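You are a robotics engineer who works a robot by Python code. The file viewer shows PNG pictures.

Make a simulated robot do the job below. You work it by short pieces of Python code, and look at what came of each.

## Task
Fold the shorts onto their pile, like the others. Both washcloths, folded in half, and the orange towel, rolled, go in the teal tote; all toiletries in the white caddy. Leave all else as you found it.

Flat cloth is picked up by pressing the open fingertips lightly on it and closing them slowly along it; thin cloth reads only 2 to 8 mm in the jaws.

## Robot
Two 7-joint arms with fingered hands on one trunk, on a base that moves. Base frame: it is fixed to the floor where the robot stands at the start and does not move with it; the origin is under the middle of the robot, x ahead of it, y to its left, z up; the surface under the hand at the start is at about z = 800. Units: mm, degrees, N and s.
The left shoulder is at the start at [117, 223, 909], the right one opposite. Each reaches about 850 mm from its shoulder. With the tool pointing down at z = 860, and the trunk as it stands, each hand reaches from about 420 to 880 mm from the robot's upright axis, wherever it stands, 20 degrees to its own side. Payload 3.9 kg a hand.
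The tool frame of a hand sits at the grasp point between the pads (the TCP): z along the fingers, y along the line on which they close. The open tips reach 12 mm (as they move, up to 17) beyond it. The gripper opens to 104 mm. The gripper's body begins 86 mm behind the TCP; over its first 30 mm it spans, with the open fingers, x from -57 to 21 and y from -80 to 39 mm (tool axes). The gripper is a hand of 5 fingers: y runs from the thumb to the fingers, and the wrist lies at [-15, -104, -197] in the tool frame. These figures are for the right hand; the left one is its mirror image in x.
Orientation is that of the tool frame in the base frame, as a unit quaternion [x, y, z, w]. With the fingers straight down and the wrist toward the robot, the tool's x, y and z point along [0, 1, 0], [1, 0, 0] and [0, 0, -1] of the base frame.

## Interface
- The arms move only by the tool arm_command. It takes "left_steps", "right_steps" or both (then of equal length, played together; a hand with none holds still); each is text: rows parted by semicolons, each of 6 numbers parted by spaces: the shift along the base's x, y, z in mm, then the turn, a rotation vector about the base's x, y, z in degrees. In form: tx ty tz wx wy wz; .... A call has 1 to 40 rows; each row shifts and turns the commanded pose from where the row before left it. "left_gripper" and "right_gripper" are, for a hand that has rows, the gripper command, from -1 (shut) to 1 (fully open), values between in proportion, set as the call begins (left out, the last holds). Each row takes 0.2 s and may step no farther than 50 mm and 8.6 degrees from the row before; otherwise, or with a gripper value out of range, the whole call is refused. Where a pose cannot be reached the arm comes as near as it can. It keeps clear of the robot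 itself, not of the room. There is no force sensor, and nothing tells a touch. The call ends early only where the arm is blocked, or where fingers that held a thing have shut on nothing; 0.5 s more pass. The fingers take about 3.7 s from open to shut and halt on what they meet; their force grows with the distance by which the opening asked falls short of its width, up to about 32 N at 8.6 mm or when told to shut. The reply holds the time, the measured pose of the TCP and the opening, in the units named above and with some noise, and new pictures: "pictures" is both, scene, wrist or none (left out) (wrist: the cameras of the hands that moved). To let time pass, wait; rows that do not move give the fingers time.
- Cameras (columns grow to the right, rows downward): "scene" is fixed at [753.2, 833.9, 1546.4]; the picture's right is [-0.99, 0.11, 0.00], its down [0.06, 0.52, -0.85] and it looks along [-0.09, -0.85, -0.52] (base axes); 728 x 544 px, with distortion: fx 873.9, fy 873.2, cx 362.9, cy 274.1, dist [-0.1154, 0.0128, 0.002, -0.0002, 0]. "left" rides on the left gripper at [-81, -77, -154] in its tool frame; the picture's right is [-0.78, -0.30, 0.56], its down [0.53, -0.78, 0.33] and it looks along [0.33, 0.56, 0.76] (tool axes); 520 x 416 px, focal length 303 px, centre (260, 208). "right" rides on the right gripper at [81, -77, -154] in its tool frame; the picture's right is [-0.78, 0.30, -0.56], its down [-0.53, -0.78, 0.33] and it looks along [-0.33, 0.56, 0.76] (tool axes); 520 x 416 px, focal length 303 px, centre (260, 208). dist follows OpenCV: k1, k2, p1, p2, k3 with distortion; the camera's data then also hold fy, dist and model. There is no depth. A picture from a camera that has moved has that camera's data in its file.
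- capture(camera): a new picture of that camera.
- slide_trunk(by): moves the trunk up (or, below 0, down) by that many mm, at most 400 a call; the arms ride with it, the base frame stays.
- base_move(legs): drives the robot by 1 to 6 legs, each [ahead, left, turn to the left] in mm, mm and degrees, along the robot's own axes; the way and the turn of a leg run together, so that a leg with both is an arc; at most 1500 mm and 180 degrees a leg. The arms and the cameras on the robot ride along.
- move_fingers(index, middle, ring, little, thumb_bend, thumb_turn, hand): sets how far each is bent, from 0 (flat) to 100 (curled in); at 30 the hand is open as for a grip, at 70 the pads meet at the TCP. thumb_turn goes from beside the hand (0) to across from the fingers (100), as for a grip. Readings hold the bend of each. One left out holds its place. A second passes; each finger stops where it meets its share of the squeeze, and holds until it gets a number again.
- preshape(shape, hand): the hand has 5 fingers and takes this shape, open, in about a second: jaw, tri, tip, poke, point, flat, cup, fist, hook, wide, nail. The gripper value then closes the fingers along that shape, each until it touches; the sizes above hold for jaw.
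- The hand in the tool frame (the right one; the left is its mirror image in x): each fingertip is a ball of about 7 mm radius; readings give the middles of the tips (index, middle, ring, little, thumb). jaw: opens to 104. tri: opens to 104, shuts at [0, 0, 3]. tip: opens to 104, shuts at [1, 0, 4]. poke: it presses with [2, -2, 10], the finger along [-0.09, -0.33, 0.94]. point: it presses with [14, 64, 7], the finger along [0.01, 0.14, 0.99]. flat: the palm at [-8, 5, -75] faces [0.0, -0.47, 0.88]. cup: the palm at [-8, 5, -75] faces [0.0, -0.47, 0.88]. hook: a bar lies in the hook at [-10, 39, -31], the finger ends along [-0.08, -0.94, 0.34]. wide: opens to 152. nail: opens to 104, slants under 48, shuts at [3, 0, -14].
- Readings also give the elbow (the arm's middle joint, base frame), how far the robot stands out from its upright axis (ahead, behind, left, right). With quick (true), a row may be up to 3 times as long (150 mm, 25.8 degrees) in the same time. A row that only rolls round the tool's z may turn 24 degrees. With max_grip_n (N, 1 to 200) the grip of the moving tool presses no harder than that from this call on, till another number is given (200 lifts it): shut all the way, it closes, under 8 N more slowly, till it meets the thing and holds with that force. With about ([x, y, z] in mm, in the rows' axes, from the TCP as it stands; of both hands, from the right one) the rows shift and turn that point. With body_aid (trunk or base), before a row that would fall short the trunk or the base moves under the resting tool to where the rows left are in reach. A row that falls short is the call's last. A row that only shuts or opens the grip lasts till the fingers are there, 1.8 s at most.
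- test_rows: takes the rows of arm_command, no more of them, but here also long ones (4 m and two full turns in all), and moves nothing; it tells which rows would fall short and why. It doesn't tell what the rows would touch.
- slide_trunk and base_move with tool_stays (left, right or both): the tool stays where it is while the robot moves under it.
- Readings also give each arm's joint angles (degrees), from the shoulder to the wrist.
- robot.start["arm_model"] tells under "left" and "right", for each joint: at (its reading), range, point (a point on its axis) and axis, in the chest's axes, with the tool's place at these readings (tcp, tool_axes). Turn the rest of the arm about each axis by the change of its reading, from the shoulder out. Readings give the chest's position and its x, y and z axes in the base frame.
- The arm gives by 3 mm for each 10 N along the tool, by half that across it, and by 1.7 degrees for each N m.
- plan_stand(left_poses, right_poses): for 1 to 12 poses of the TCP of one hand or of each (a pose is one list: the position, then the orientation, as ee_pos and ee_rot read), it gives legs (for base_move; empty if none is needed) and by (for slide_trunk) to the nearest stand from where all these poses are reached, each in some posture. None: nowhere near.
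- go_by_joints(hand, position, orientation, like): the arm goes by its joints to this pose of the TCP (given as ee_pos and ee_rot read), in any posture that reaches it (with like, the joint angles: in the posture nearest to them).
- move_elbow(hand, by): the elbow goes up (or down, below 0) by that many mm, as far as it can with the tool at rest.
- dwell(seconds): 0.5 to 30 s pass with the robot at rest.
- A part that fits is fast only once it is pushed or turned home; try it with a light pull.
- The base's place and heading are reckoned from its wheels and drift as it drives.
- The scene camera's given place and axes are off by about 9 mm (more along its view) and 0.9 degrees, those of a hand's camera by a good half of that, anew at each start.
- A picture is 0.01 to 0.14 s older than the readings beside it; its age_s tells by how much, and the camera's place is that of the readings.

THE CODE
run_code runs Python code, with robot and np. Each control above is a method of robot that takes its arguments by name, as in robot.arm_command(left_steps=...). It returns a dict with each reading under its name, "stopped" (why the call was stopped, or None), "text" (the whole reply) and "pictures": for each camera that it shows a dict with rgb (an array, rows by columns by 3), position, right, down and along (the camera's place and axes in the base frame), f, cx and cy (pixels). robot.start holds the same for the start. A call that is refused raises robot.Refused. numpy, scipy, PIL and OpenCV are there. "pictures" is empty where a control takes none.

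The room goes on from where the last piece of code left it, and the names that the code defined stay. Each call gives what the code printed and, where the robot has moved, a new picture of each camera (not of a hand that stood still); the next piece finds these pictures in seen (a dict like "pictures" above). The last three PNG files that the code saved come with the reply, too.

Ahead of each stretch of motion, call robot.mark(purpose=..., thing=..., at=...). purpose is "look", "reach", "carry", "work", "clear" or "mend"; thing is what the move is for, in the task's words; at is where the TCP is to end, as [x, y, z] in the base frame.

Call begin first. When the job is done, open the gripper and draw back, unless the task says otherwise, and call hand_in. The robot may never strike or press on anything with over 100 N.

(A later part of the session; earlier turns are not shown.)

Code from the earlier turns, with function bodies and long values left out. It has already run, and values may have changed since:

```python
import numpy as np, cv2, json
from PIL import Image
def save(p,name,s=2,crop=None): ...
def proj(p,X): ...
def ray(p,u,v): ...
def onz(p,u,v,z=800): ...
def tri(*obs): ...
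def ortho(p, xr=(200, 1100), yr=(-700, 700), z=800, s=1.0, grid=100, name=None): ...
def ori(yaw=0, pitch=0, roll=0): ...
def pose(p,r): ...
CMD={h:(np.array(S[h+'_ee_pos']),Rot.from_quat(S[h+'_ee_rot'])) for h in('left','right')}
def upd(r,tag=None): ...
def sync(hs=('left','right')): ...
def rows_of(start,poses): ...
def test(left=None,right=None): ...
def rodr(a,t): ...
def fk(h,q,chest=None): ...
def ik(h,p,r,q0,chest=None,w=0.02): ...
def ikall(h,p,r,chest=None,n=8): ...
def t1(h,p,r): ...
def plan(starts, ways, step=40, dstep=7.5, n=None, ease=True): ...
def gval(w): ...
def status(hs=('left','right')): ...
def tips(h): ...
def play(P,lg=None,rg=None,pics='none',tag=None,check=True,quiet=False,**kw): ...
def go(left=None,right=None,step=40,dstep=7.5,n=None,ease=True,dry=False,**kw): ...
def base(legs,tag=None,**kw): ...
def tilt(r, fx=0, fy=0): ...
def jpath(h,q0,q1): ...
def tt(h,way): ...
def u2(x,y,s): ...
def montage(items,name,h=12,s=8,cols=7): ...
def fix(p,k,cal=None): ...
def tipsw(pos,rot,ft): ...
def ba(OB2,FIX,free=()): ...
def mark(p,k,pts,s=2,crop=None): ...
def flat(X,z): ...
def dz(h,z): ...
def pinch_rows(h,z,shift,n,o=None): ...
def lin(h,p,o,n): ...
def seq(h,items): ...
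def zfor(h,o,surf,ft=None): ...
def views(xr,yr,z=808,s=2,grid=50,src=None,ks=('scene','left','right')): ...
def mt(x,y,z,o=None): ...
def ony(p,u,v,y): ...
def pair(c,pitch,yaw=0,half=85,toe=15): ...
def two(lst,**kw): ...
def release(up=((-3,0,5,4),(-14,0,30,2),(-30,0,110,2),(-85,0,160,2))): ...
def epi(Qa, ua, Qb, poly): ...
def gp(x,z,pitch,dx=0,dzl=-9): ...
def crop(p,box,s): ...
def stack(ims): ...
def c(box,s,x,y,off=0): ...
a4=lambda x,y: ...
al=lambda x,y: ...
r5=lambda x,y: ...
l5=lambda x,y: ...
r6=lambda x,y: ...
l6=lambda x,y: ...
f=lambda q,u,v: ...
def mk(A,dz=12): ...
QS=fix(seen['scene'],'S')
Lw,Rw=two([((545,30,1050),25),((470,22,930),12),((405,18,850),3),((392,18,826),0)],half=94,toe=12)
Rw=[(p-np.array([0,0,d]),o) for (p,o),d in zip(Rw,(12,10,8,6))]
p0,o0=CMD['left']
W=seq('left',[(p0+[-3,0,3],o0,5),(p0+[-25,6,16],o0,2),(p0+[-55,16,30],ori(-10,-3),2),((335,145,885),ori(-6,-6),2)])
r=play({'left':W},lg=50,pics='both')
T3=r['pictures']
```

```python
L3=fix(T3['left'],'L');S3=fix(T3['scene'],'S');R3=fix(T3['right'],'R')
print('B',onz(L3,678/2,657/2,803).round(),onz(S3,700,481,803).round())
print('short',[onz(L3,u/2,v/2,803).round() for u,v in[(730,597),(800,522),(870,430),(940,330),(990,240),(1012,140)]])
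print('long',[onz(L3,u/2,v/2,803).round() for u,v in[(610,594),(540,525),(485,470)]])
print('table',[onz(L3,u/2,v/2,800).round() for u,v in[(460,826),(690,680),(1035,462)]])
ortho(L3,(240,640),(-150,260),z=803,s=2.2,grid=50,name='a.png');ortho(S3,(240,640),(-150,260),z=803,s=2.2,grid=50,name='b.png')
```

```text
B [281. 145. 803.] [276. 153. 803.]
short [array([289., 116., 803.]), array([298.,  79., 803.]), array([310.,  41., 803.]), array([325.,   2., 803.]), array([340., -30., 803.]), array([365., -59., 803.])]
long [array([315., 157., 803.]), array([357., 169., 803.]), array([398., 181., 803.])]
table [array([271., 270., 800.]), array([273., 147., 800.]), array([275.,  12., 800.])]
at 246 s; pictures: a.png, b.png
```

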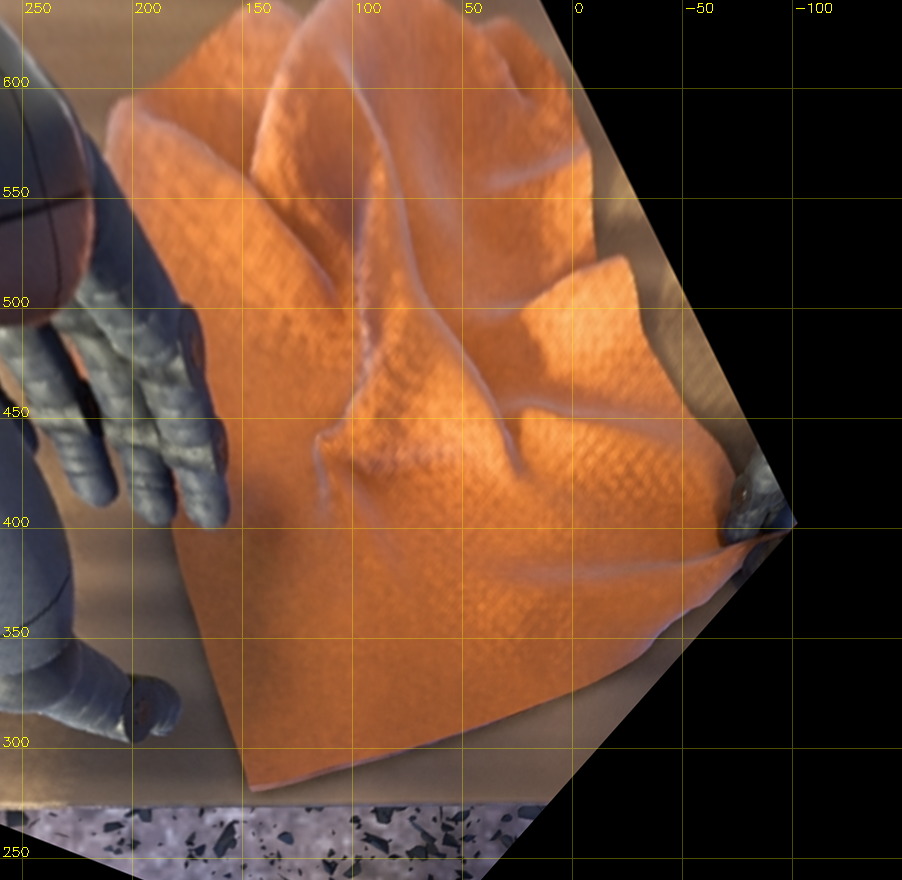

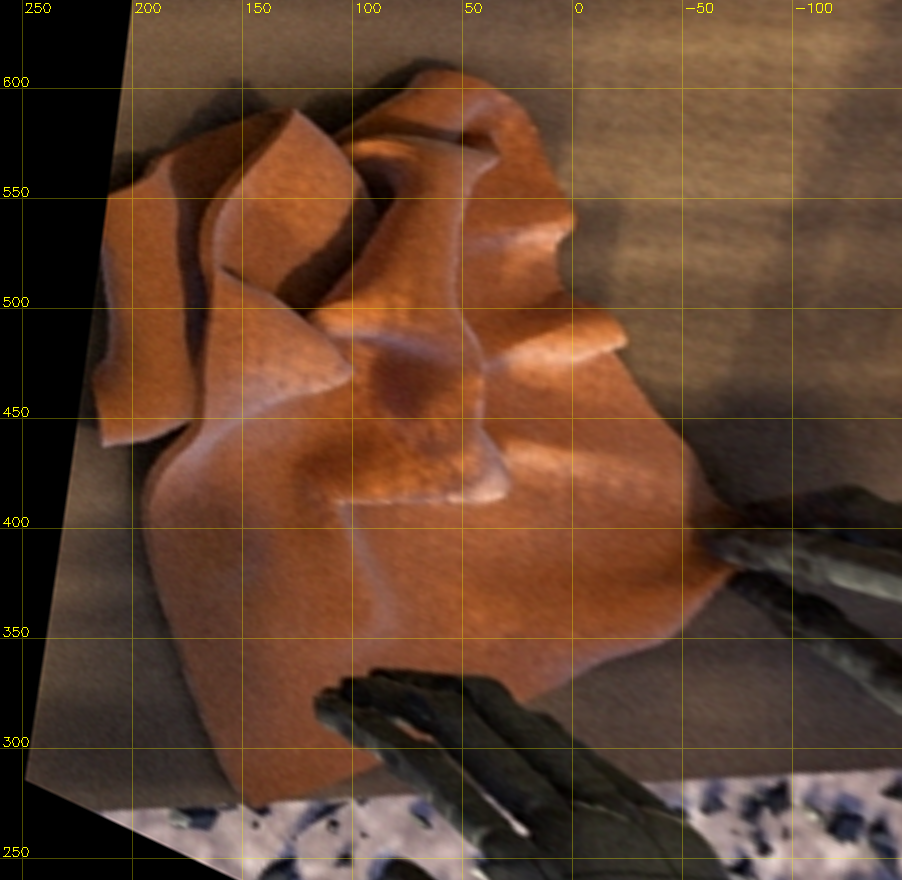

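```python
import time
def hand2d(op):
    s=op/104.
    F=np.array([[27,-75],[32,-32],[20,-11],[7,4]])*(1-s)+s*np.array([[27,-75],[56,-42],[60,-16],[59,4]])
    T=np.array([[-35,-85],[-33,-45],[-20,-17],[-7,3]])*(1-s)+s*np.array([[-35,-85],[-52,-52],[-59,-22],[-59,2]])
    return np.array([[F[i],F[i+1]] for i in range(3)]+[[T[i],T[i+1]] for i in range(3)],float)
def place(seg,x,z,pitch):
    c,s=np.cos(np.radians(pitch)),np.sin(np.radians(pitch))
    return np.stack([x+seg[...,0]*c+seg[...,1]*s, z+seg[...,0]*s-seg[...,1]*c],-1)
class Rod:
    def __init__(s,X,L,mcc,mt,mh=1.2,ds=7.,th=4.5):
        s.X=np.array(X,float);s.B,s.N=s.X.shape[:2];s.V=np.zeros_like(s.X);s.ds=ds;s.th=th
        bc=lambda a:np.broadcast_to(np.array(a,float),(s.B,)).copy()
        s.kb=9810*bc(L)**3/ds**4;s.mcc=bc(mcc);s.mt=bc(mt);s.mh=mh;s.log=[]
    def run(s,T,hand=None,dt=2e-4,fixed=None):
        B,N=s.B,s.N;X=s.X;V=s.V;n=int(T/dt);k=3e6;kc=1.5e6;th=s.th
        I,J=np.meshgrid(np.arange(N),np.arange(N-1),indexing='ij');far=(np.abs(I-J-.5)>2)
        Xf=X.reshape(-1,2);Vf=V.reshape(-1,2);M=B*N
        def acc(idx,f): return np.stack([np.bincount(idx,f[:,0],M),np.bincount(idx,f[:,1],M)],-1)
        for it in range(n):
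            if it%25==0:
                mid=(X[:,1:]+X[:,:-1])/2
                d=np.linalg.norm(X[:,:,None]-mid[:,None],axis=-1);b,i,j=np.nonzero((d<th+s.ds*.5+3)&far)
                pi=b*N+i;pj=b*N+j;pm=s.mcc[b]
                if hand:
                    H0=hand(it/n);HV=(hand(min(1,(it+25)/n))-H0)/(25*dt)
                    a=H0[:,0];e=H0[:,1]-a;t=np.clip(((Xf[:,None]-a)*e).sum(-1)/(e*e).sum(-1),0,1)
                    hi,hs=np.nonzero(np.linalg.norm(Xf[:,None]-a-t[...,None]*e,axis=-1)<7+th/2+3)
            E=X[:,1:]-X[:,:-1];l=np.sqrt((E*E).sum(-1));Tn=E/l[...,None];dV=V[:,1:]-V[:,:-1]
            Nn=np.stack([-Tn[...,1],Tn[...,0]],-1)
            ang=np.arctan2(Tn[:,:-1,0]*Tn[:,1:,1]-Tn[:,:-1,1]*Tn[:,1:,0],(Tn[:,:-1]*Tn[:,1:]).sum(-1))
            w=(dV*Nn).sum(-1)/l;m=np.zeros((B,N));m[:,1:-1]=s.kb[:,None]*s.ds**2*ang+3000*(w[:,1:]-w[:,:-1])
            f=(k*(l-s.ds)+300*(dV*Tn).sum(-1))[...,None]*Tn+((m[:,:-1]-m[:,1:])/l)[...,None]*Nn
            F=-3*V;F[:,:-1]+=f;F[:,1:]-=f;F[...,1]-=9810
            Ff=F.reshape(-1,2)
            Ng=np.maximum(0,(kc*(th/2-Xf[:,1])-400*Vf[:,1]))*(Xf[:,1]<th/2);Ff[:,1]+=Ng
            a=Xf[pj];e=Xf[pj+1]-a;t=np.clip(((Xf[pi]-a)*e).sum(-1)/(e*e).sum(-1),0,1)[:,None];d=Xf[pi]-a-t*e;dl=np.sqrt((d*d).sum(-1));c=dl<th
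            ci,cj,t,nn=pi[c],pj[c],t[c],d[c]/dl[c,None];rv=Vf[ci]-(1-t)*Vf[cj]-t*Vf[cj+1]
            Nc=np.maximum(0,.5*kc*(th-dl[c])-100*(rv*nn).sum(-1));idx=np.r_[ci,cj,cj+1];g=Nc[:,None]*nn
            Ff+=acc(idx,np.r_[g,-(1-t)*g,-t*g])
            if hand:
                H=H0+HV*((it%25)*dt);a=H[hs,0];e=H[hs,1]-a;u=np.clip(((Xf[hi]-a)*e).sum(-1)/(e*e).sum(-1),0,1)[:,None];d=Xf[hi]-a-u*e;dh=np.sqrt((d*d).sum(-1));q=dh<7+th/2
                qi=hi[q];hn=d[q]/dh[q,None];hv=((1-u)*HV[hs,0]+u*HV[hs,1])[q];Nh=np.maximum(0,kc*np.minimum(1.,7+th/2-dh[q])-200*((Vf[qi]-hv)*hn).sum(-1));Ff+=acc(qi,Nh[:,None]*hn)
            V+=F*dt
            tt_=np.stack([-nn[:,1],nn[:,0]],-1);vt=((Vf[ci]-(1-t)*Vf[cj]-t*Vf[cj+1])*tt_).sum(-1);lim=pm[c]*Nc*dt
            g=-np.clip(.3*vt,-lim,lim)[:,None]*tt_;Vf+=acc(idx,np.r_[g,-(1-t)*g,-t*g])
            if hand:
                ht=np.stack([-hn[:,1],hn[:,0]],-1);vt=((Vf[qi]-hv)*ht).sum(-1);lim=s.mh*Nh*dt;Vf+=acc(qi,-np.clip(.6*vt,-lim,lim)[:,None]*ht)
            lim=np.repeat(s.mt,N)*Ng*dt;Vf[:,0]-=np.clip(Vf[:,0],-lim,lim)
            X+=V*dt
        s.log.append((X.copy(),hand(1) if hand else None))
    def turn(s):
        E=np.diff(s.X,axis=1);a=np.unwrap(np.arctan2(E[...,1],E[...,0]),axis=1);return np.degrees(a[:,-1]-a[:,0]).round()
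    def show(s,name,xr=(-130,50),h=85,sc=1.15):
        W=int((xr[1]-xr[0])*sc);Hh=int(h*sc);im=np.full((Hh*s.B,W*len(s.log),3),255,np.uint8)
        for c,(X,H) in enumerate(s.log):
            for b in range(s.B):
                t=np.full((Hh,W,3),255,np.uint8);P=lambda p:np.stack([(p[...,0]-xr[0])*sc,Hh-3-p[...,1]*sc],-1).round().astype(np.int32)
                if H is not None:
                    for sg in P(H): cv2.line(t,tuple(map(int,sg[0])),tuple(map(int,sg[1])),(150,150,150),int(14*sc))
                cv2.polylines(t,[P(X[b])],False,(230,100,0),2);cv2.circle(t,tuple(map(int,P(X[b,-1]))),2,(0,0,255),-1);cv2.rectangle(t,(0,0),(W,Hh),(0,0,0))
                im[b*Hh:(b+1)*Hh,c*W:(c+1)*W]=t
        Image.fromarray(im).save(name)
def ridge0(m,N=52,ds=7.,z0=14):
    h=(m-14)/2
    pts=np.array([[-500,2.25],[-8,2.25],[0,5],[2.4,z0-2],[2.4,z0+4],[5,z0+h-10],[3,z0+h-3],[0,z0+h-1],[-3,z0+h-3],[-5,z0+h-10],[-2.4,z0+4],[-2.4,z0-5]])[::-1]
    c=np.r_[0,np.cumsum(np.linalg.norm(np.diff(pts,axis=0),axis=1))];u=np.arange(N)*ds
    return np.stack([np.interp(u,c,pts[:,0]),np.interp(u,c,pts[:,1])],-1)[::-1]
def mv(a,b): 
    a=np.array(a,float);b=np.array(b,float)
    def f(t):
        x,z,p,o=a+(b-a)*t;return place(hand2d(o),x,z,p)
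    return f
PAR=[(m,L) for L in(12,18) for m in(60,85,110)]
t0=time.time()
R=Rod([ridge0(m) for m,L in PAR],[L for m,L in PAR],.6,.35)
K=[(0,18,0,9),(0,18,0,7.5),(-4,24,45,7.5),(-8,33,42,28),(-35,42,42,28),(-70,48,42,28)]
for a,b in zip(K,K[1:]): R.run(.5,mv(a,b))
R.run(.8);print(R.turn(),time.time()-t0);R.show('a.png')
```

```text
[185. 180. 180.  -0. 192. 180.] 7.456307649612427
at 246 s; pictures: a.png
```

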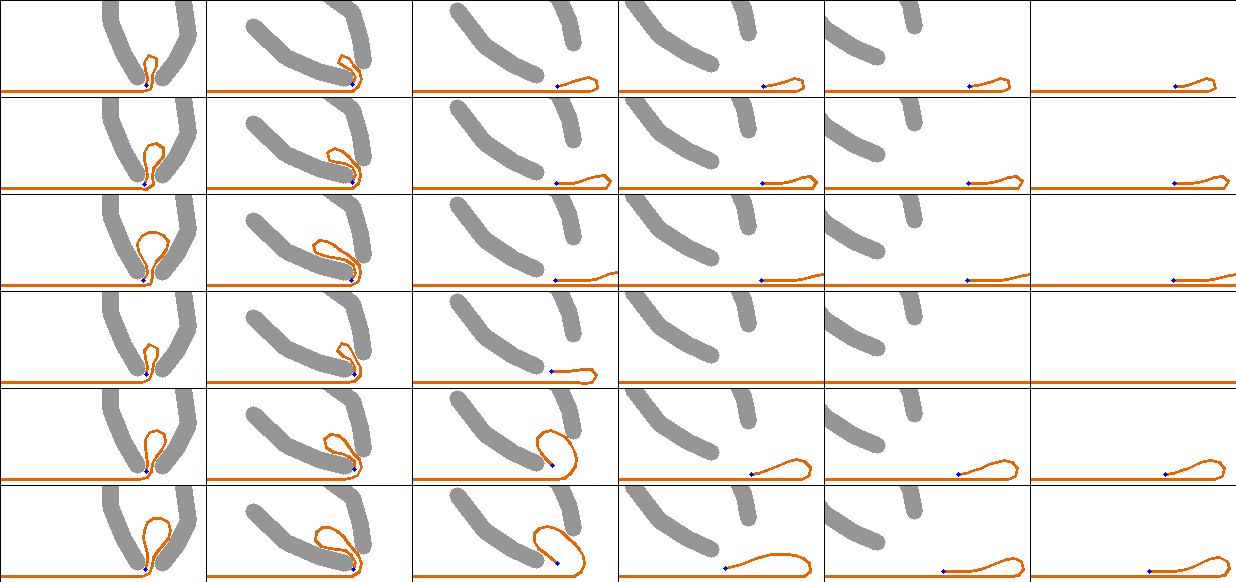

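```python
def spiral(d,turn,N=60,ds=7.,th=4.6,flat=0):
    a=np.linspace(0,np.radians(turn),400);r=d/2+th*a/(2*np.pi)
    ph=-np.pi/2+(a[-1]-a)
    P=np.stack([r*np.cos(ph),r*np.sin(ph)+r[-1]+2.3],-1)
    pts=np.vstack([P,[[-600,2.3]]]);c=np.r_[0,np.cumsum(np.linalg.norm(np.diff(pts,axis=0),axis=1))];u=np.arange(N)*ds
    return np.stack([np.interp(u,c,pts[:,0]),np.interp(u,c,pts[:,1])],-1)[::-1]
t0=time.time()
for L in (12,18):
  for d in (22,32,42):
    TT=(380,470,560,650,740,830)
    R=Rod([spiral(d,t) for t in TT],L,.6,.35);R.run(1.5);print(L,d,R.turn())
print(time.time()-t0)
R.show('a.png',xr=(-60,200))
```

```text
12 22 [180. 180. 182. 539. 721. 720.]
12 32 [273. 360. 549. 533. 720. 721.]
12 42 [360. 360. 540. 539. 720. 897.]
18 22 [  0.   0.   0.  -0. 182. 203.]
18 32 [202. 185. 180. 180. 359. 409.]
18 42 [180. 180. 358. 546. 600. 721.]
22.47042155265808
at 246 s; pictures: a.png
```

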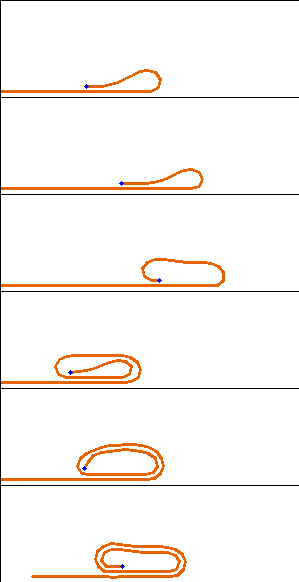

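```python
t0=time.time();ims=[]
PAR=[(m,L) for L in(12,17) for m in(65,90)]
for c in (20,45):
    R=Rod([ridge0(m) for m,L in PAR],[L for m,L in PAR],.6,.35)
    K=[(0,18,0,9),(0,18,0,7.5),(-c*.4,20+c*.45,30,7.5),(-c-5,27,48,7.5),(-c-16,33,46,24),(-c-45,38,44,24),(-c-90,50,44,24)]
    for a,b in zip(K,K[1:]): R.run(.45,mv(a,b))
    R.run(.6);print(c,R.turn());R.log=R.log[1:];R.show('a.png',xr=(-140,40));ims.append(np.array(Image.open('a.png')))
Image.fromarray(np.vstack(ims)).save('a.png');print(time.time()-t0)
save(T3['scene'],'b.png',6,(400,390,620,544))
```

```text
20 [180. 180. 180. 180.]
45 [180. 180. 180. 180.]
14.39896011352539
at 246 s; pictures: a.png, b.png
```

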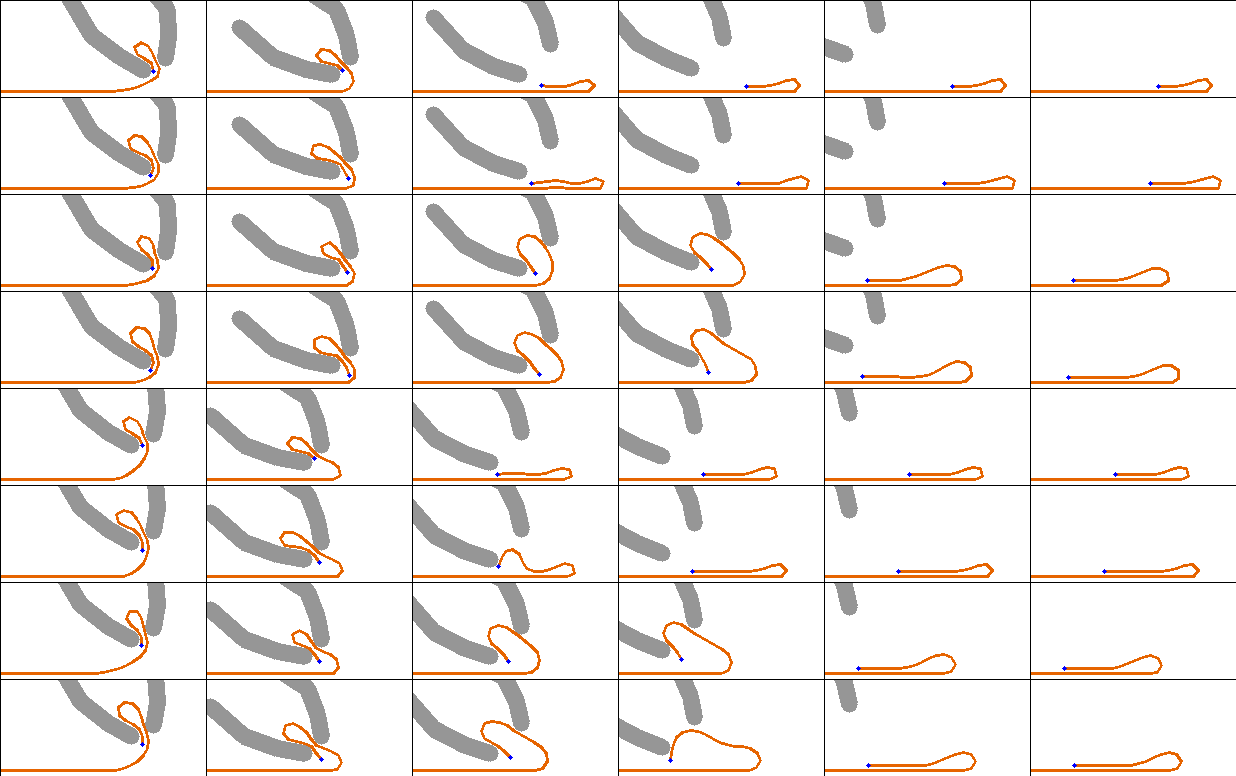

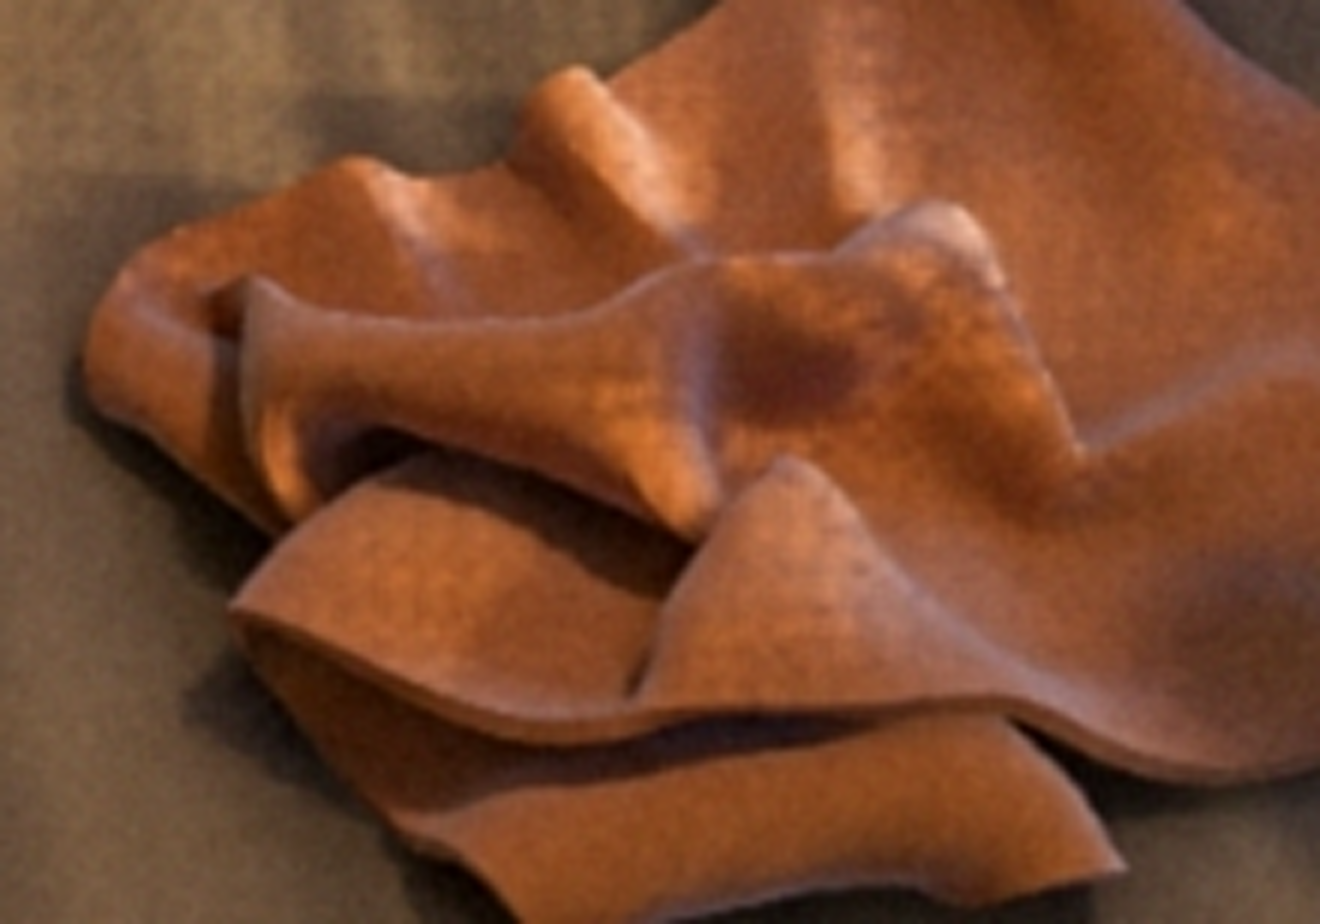

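```python
def ridge1(m,mg,N=56,ds=7.,z0=64):
    h=(m-14)/2
    pts=np.array([[-500,2.25],[-25,2.25],[-8,8],[2.4,25],[2.4,z0+4],[5,z0+h-10],[3,z0+h-3],[0,z0+h-1],[-3,z0+h-3],[-5,z0+h-10],[-2.4,z0+4],[-2.4,z0-5],[-6,z0-5-mg]])[::-1]
    c=np.r_[0,np.cumsum(np.linalg.norm(np.diff(pts,axis=0),axis=1))];u=np.arange(N)*ds
    return np.stack([np.interp(u,c,pts[:,0]),np.interp(u,c,pts[:,1])],-1)[::-1]
t0=time.time();ims=[]
PAR=[(55,mg,L) for L in(11,16,20) for mg in(25,45)]
for c,p in ((45,40),):
    R=Rod([ridge1(m,mg) for m,mg,L in PAR],[L for m,mg,L in PAR],.6,.35)
    K=[(0,68,0,9),(0,68,0,7.5),(10,58,p,7.5),(-5,42,p,7.5),(-c+10,26,p,7.5),(-c+2,31,p,22),(-c-25,36,p,22),(-c-70,50,p,22)]
    for a,b in zip(K,K[1:]): R.run(.45,mv(a,b))
    R.run(.6);print(c,R.turn());R.log=R.log[1:];R.show('a.png',xr=(-110,50));ims.append(np.array(Image.open('a.png')))
Image.fromarray(np.vstack(ims)).save('a.png');print(time.time()-t0)
```

```text
45 [360. 360. 167. 360. 360. 360.]
11.046308755874634
at 246 s; pictures: a.png
```

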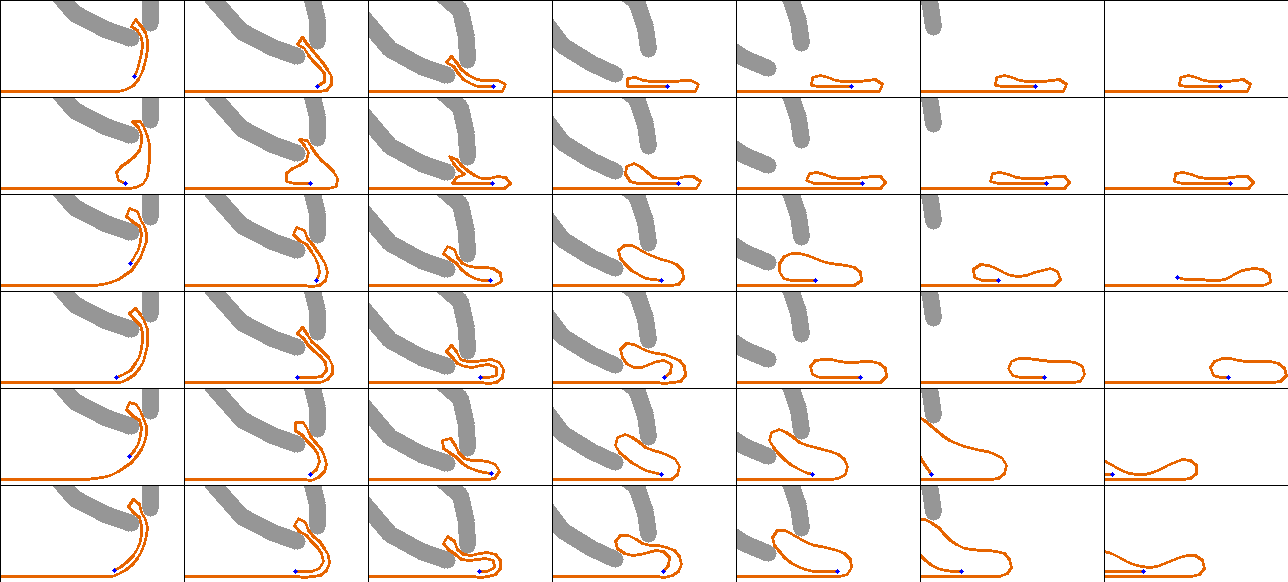

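```python
p0,o0=CMD['right']
WR=seq('right',[(p0+[0,0,2],o0,4),(p0+[-8,-2,22],ori(17,-1),2),((385,-80,872),ori(22,-2),2)])
WL=seq('left',[((336,134,874),ori(2,-4),4),((336,126,860),ori(9,-3),4)])
test(left=WL,right=WR)
print(tt('left',[((336,122,812),ori(10,-3))]))
robot.mark(purpose='mend',thing='orange towel',at=[385,-80,872])
r=play({'left':WL,'right':WR},lg=45,rg=45,pics='both');T4=r['pictures']
save(T4['left'],'c.png',2)
L4,R4,S4=fix(T4['left'],'L'),fix(T4['right'],'R'),fix(T4['scene'],'S')
ortho(L4,(240,560),(-180,220),z=803,s=2.2,grid=50,name='a.png');ortho(R4,(240,560),(-180,220),z=803,s=2.2,grid=50,name='b.png')
```

```text
every row is in reach
left fingertips at the last pose, as now bent (base frame): [[368.0, 125.0, 854.0], [365.0, 142.0, 854.0], [364.0, 158.0, 858.0], [364.0, 174.0, 869.0], [303.0, 121.0, 858.0]]
right fingertips at the last pose, as now bent (base frame): [[387.0, -72.0, 866.0], [393.0, -88.0, 867.0], [395.0, -105.0, 872.0], [403.0, -118.0, 885.0], [373.0, -84.0, 868.0]]
every row is in reach
t 248.0 rows 8
left [335.4 125.5 859.4] err [-0.6 -0.5 -0.6] [-0.2 -0.3 -0.1] w 45.2 bend [53.0, 53.0, 53.0, 53.0, 53.0, 100.0] q [138, 33, -82, 128, 87, -101, 102] elb [255.0, 428.0, 1036.0]
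right [384.6 -79.7 871.9] err [-0.4  0.3 -0.1] [ 0.1 -0.2 -0.1] w 44.4 bend [53.0, 53.0, 53.0, 53.0, 53.0, 100.0] q [120, 46, -65, 122, 82, -93, 54] elb [240.0, -401.0, 951.0]
at 248 s; pictures: scene, right, left, c.png, a.png, b.png
```

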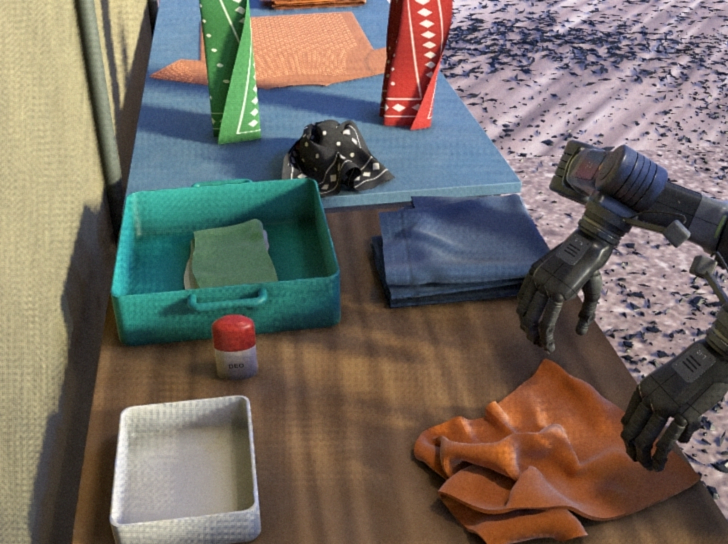

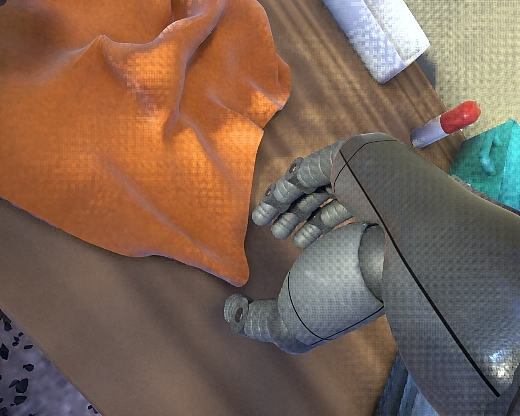

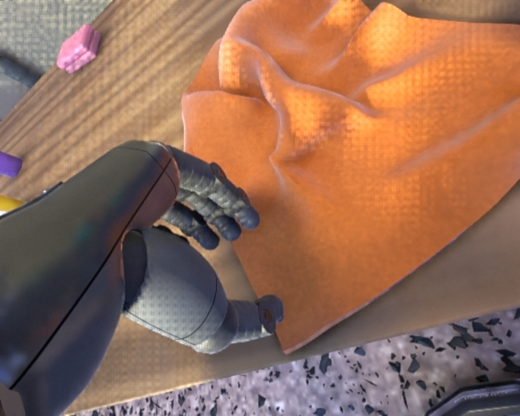

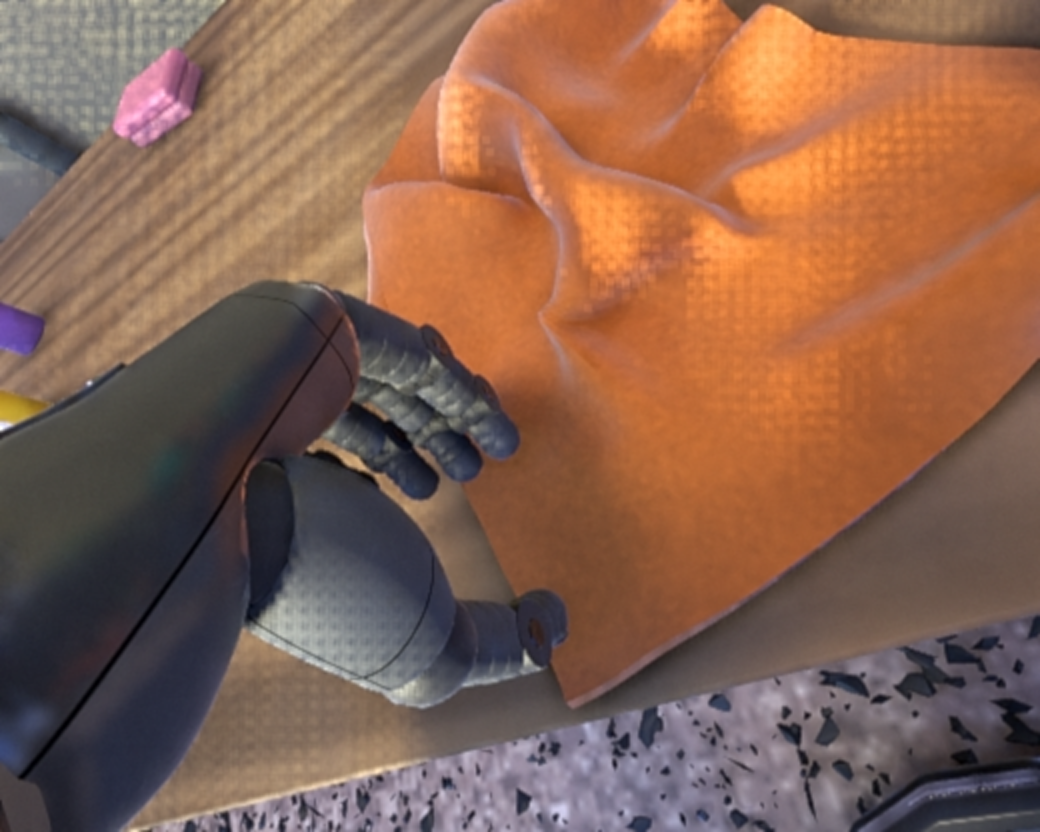

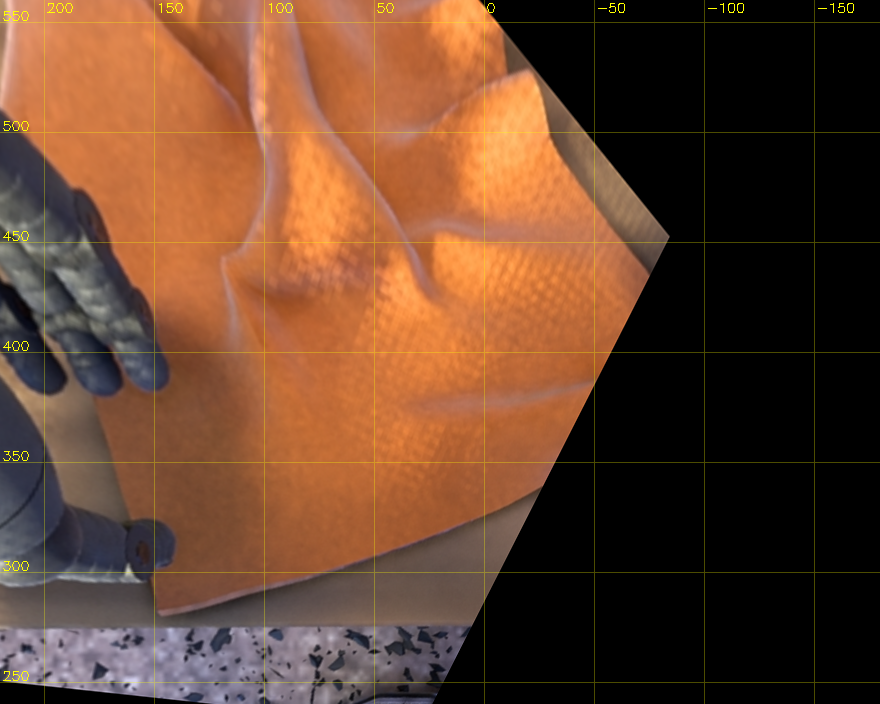

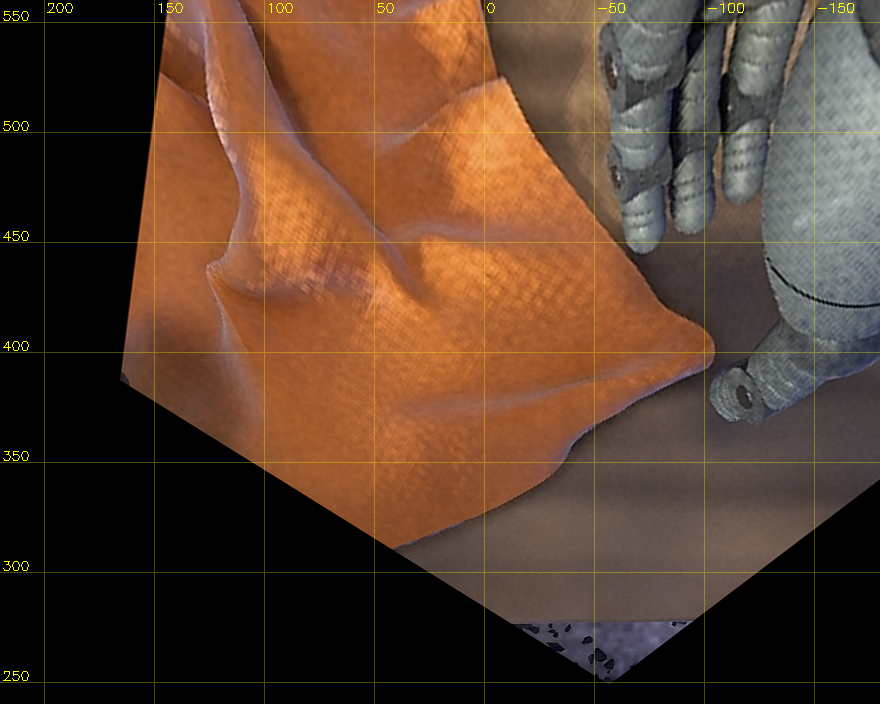

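```python
gl=np.array([337,125,811.8]);gr=np.array([411,-40,811.8]);ol=ori(7,-3);orr=ori(34,-3)
WL=seq('left',[(gl+[0,0,36],ol,1),(gl+[0,0,14],ol,2),(gl,ol,2)])
WR=seq('right',[((397,-60,858),ori(28,-3),1),(gr+[0,0,14],orr,2),(gr,orr,2)])
test(left=WL,right=WR)
robot.mark(purpose='reach',thing='orange towel',at=gl.tolist())
r=play({'left':WL,'right':WR},pics='wrist')
save(r['pictures']['left'],'a.png',2);save(r['pictures']['right'],'b.png',2);print(tips('left').round(),tips('right').round())
```

```text
every row is in reach
left fingertips at the last pose, as now bent (base frame): [[366.0, 122.0, 806.0], [365.0, 139.0, 806.0], [363.0, 155.0, 810.0], [363.0, 172.0, 821.0], [306.0, 121.0, 810.0]]
right fingertips at the last pose, as now bent (base frame): [[431.0, -19.0, 806.0], [441.0, -32.0, 806.0], [451.0, -45.0, 810.0], [461.0, -56.0, 822.0], [385.0, -57.0, 810.0]]
t 249.4 rows 5
left [336.6 124.9 815.2] err [-0.4 -0.1  3.4] [-0.3 -0.7  0.1] w 45.2 bend [54.0, 53.0, 53.0, 53.0, 52.0, 100.0] q [133, 34, -86, 132, 79, -98, 103] elb [264.0, 431.0, 1011.0]
right [410.4 -38.6 815.4] err [-0.6  1.4  3.6] [-0.1 -0.4  0.1] w 44.8 bend [53.0, 53.0, 53.0, 53.0, 52.0, 100.0] q [112, 40, -68, 117, 77, -84, 42] elb [263.0, -378.0, 916.0]
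[[366. 123. 810.]
 [364. 140. 811.]
 [364. 156. 814.]
 [364. 172. 825.]
 [305. 121. 813.]] [[431. -17. 810.]
 [440. -32. 810.]
 [451. -45. 815.]
 [461. -55. 825.]
 [385. -56. 814.]]
at 249 s; pictures: scene, right, left, a.png, b.png
```

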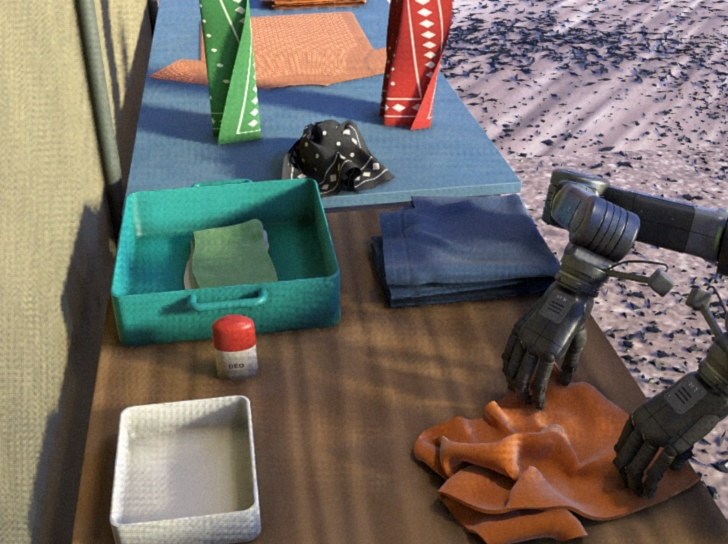

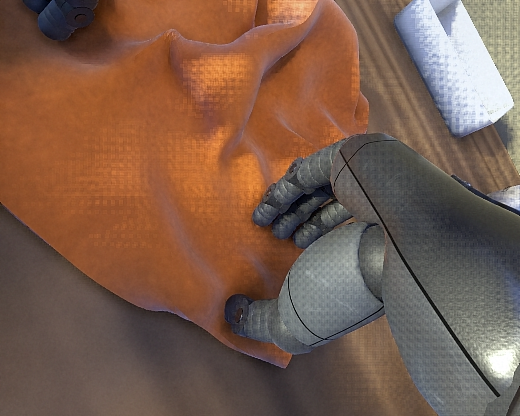

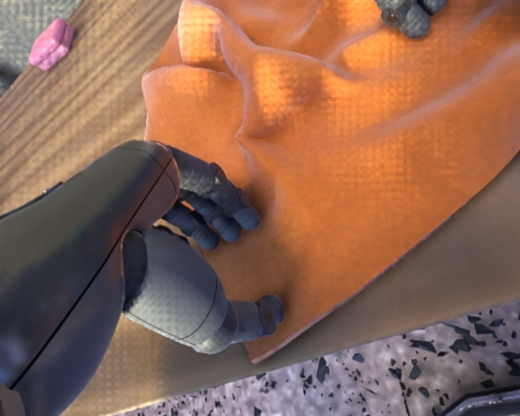

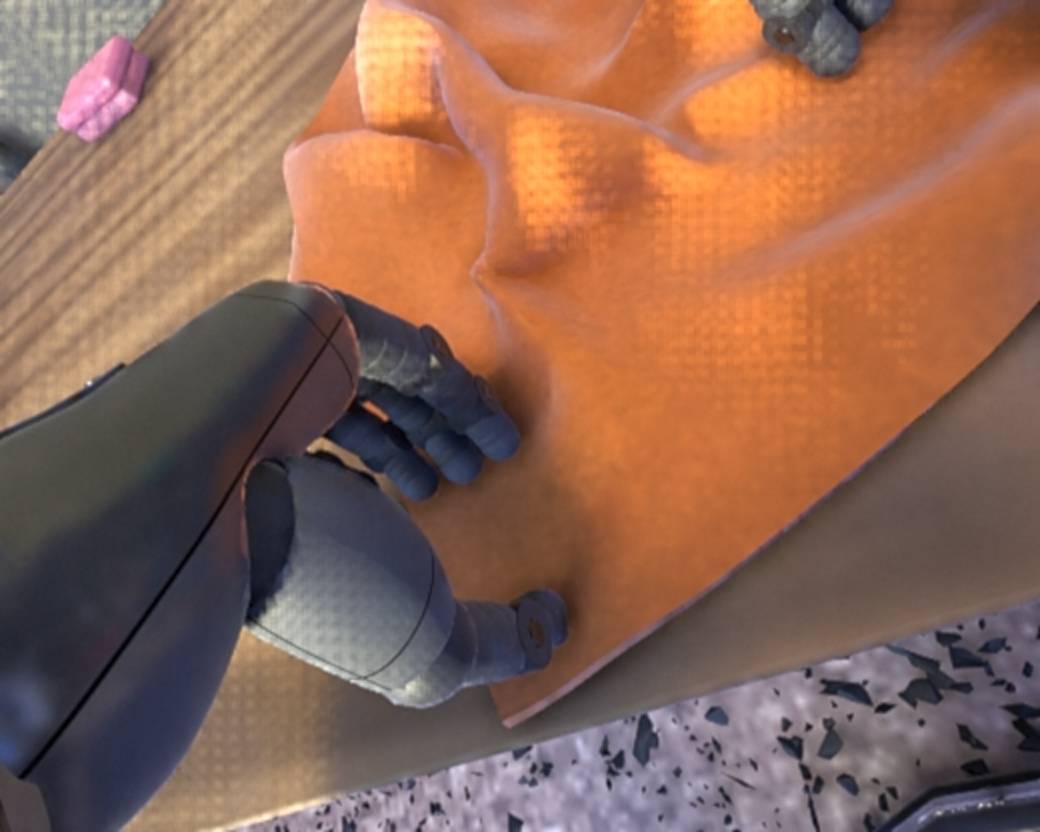

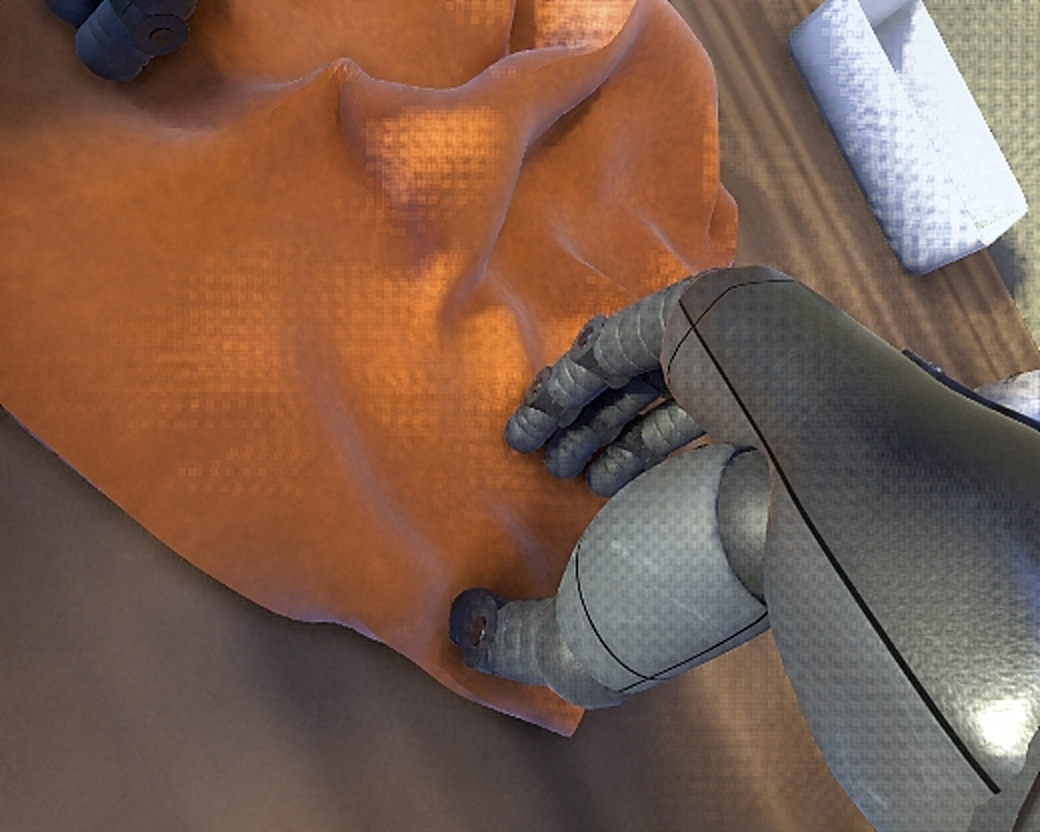

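```python
robot.mark(purpose='work',thing='orange towel',at=[400,40,900])
r=play({'left':pinch_rows('left',811.5,(2,0),10,ori(7,-5)),'right':pinch_rows('right',811.5,(2,1),10,ori(34,-5))},lg=0,rg=0,max_grip_n=12)
Lw,Rw=two([((378,42,838),-2,21),((405,42,905),5,12)],half=92,toe=12)
r=go(left=Lw,right=Rw,step=22,pics='both')
save(r['pictures']['left'],'a.png',2);save(r['pictures']['right'],'b.png',2);save(r['pictures']['scene'],'c.png',2.5,(330,200,728,544))
```

```text
t 252.0 rows 10
left [337.9 124.5 815.3] err [-1.1 -0.5  3.8] [-0.3 -0.5  0.2] w 0.0 bend [68.0, 70.0, 72.0, 71.0, 70.0, 100.0] q [133, 34, -86, 130, 81, -98, 102] elb [265.0, 432.0, 1008.0]
right [412.6 -37.8 814.8] err [-0.4  1.2  3.3] [-0.1 -0.5  0.2] w 1.2 bend [70.0, 71.0, 72.0, 72.0, 63.0, 100.0] q [113, 39, -68, 115, 78, -85, 41] elb [267.0, -372.0, 918.0]
t 254.8 rows 6
left [384.4 131.8 904. ] err [-1.5 -0.2 -1. ] [-0.2 -0.1  0.1] w 0.0 bend [68.0, 70.0, 72.0, 71.0, 70.0, 100.0] q [141, 36, -82, 122, 80, -97, 84] elb [243.0, 442.0, 1041.0]
right [423.6 -47.4 903.6] err [-0.5  0.6 -1.4] [-0.  -0.   0.3] w 0.0 bend [70.0, 70.0, 72.0, 72.0, 65.0, 100.0] q [123, 40, -65, 115, 77, -90, 50] elb [260.0, -375.0, 963.0]
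at 255 s; pictures: scene, right, left, a.png, b.png, c.png
```

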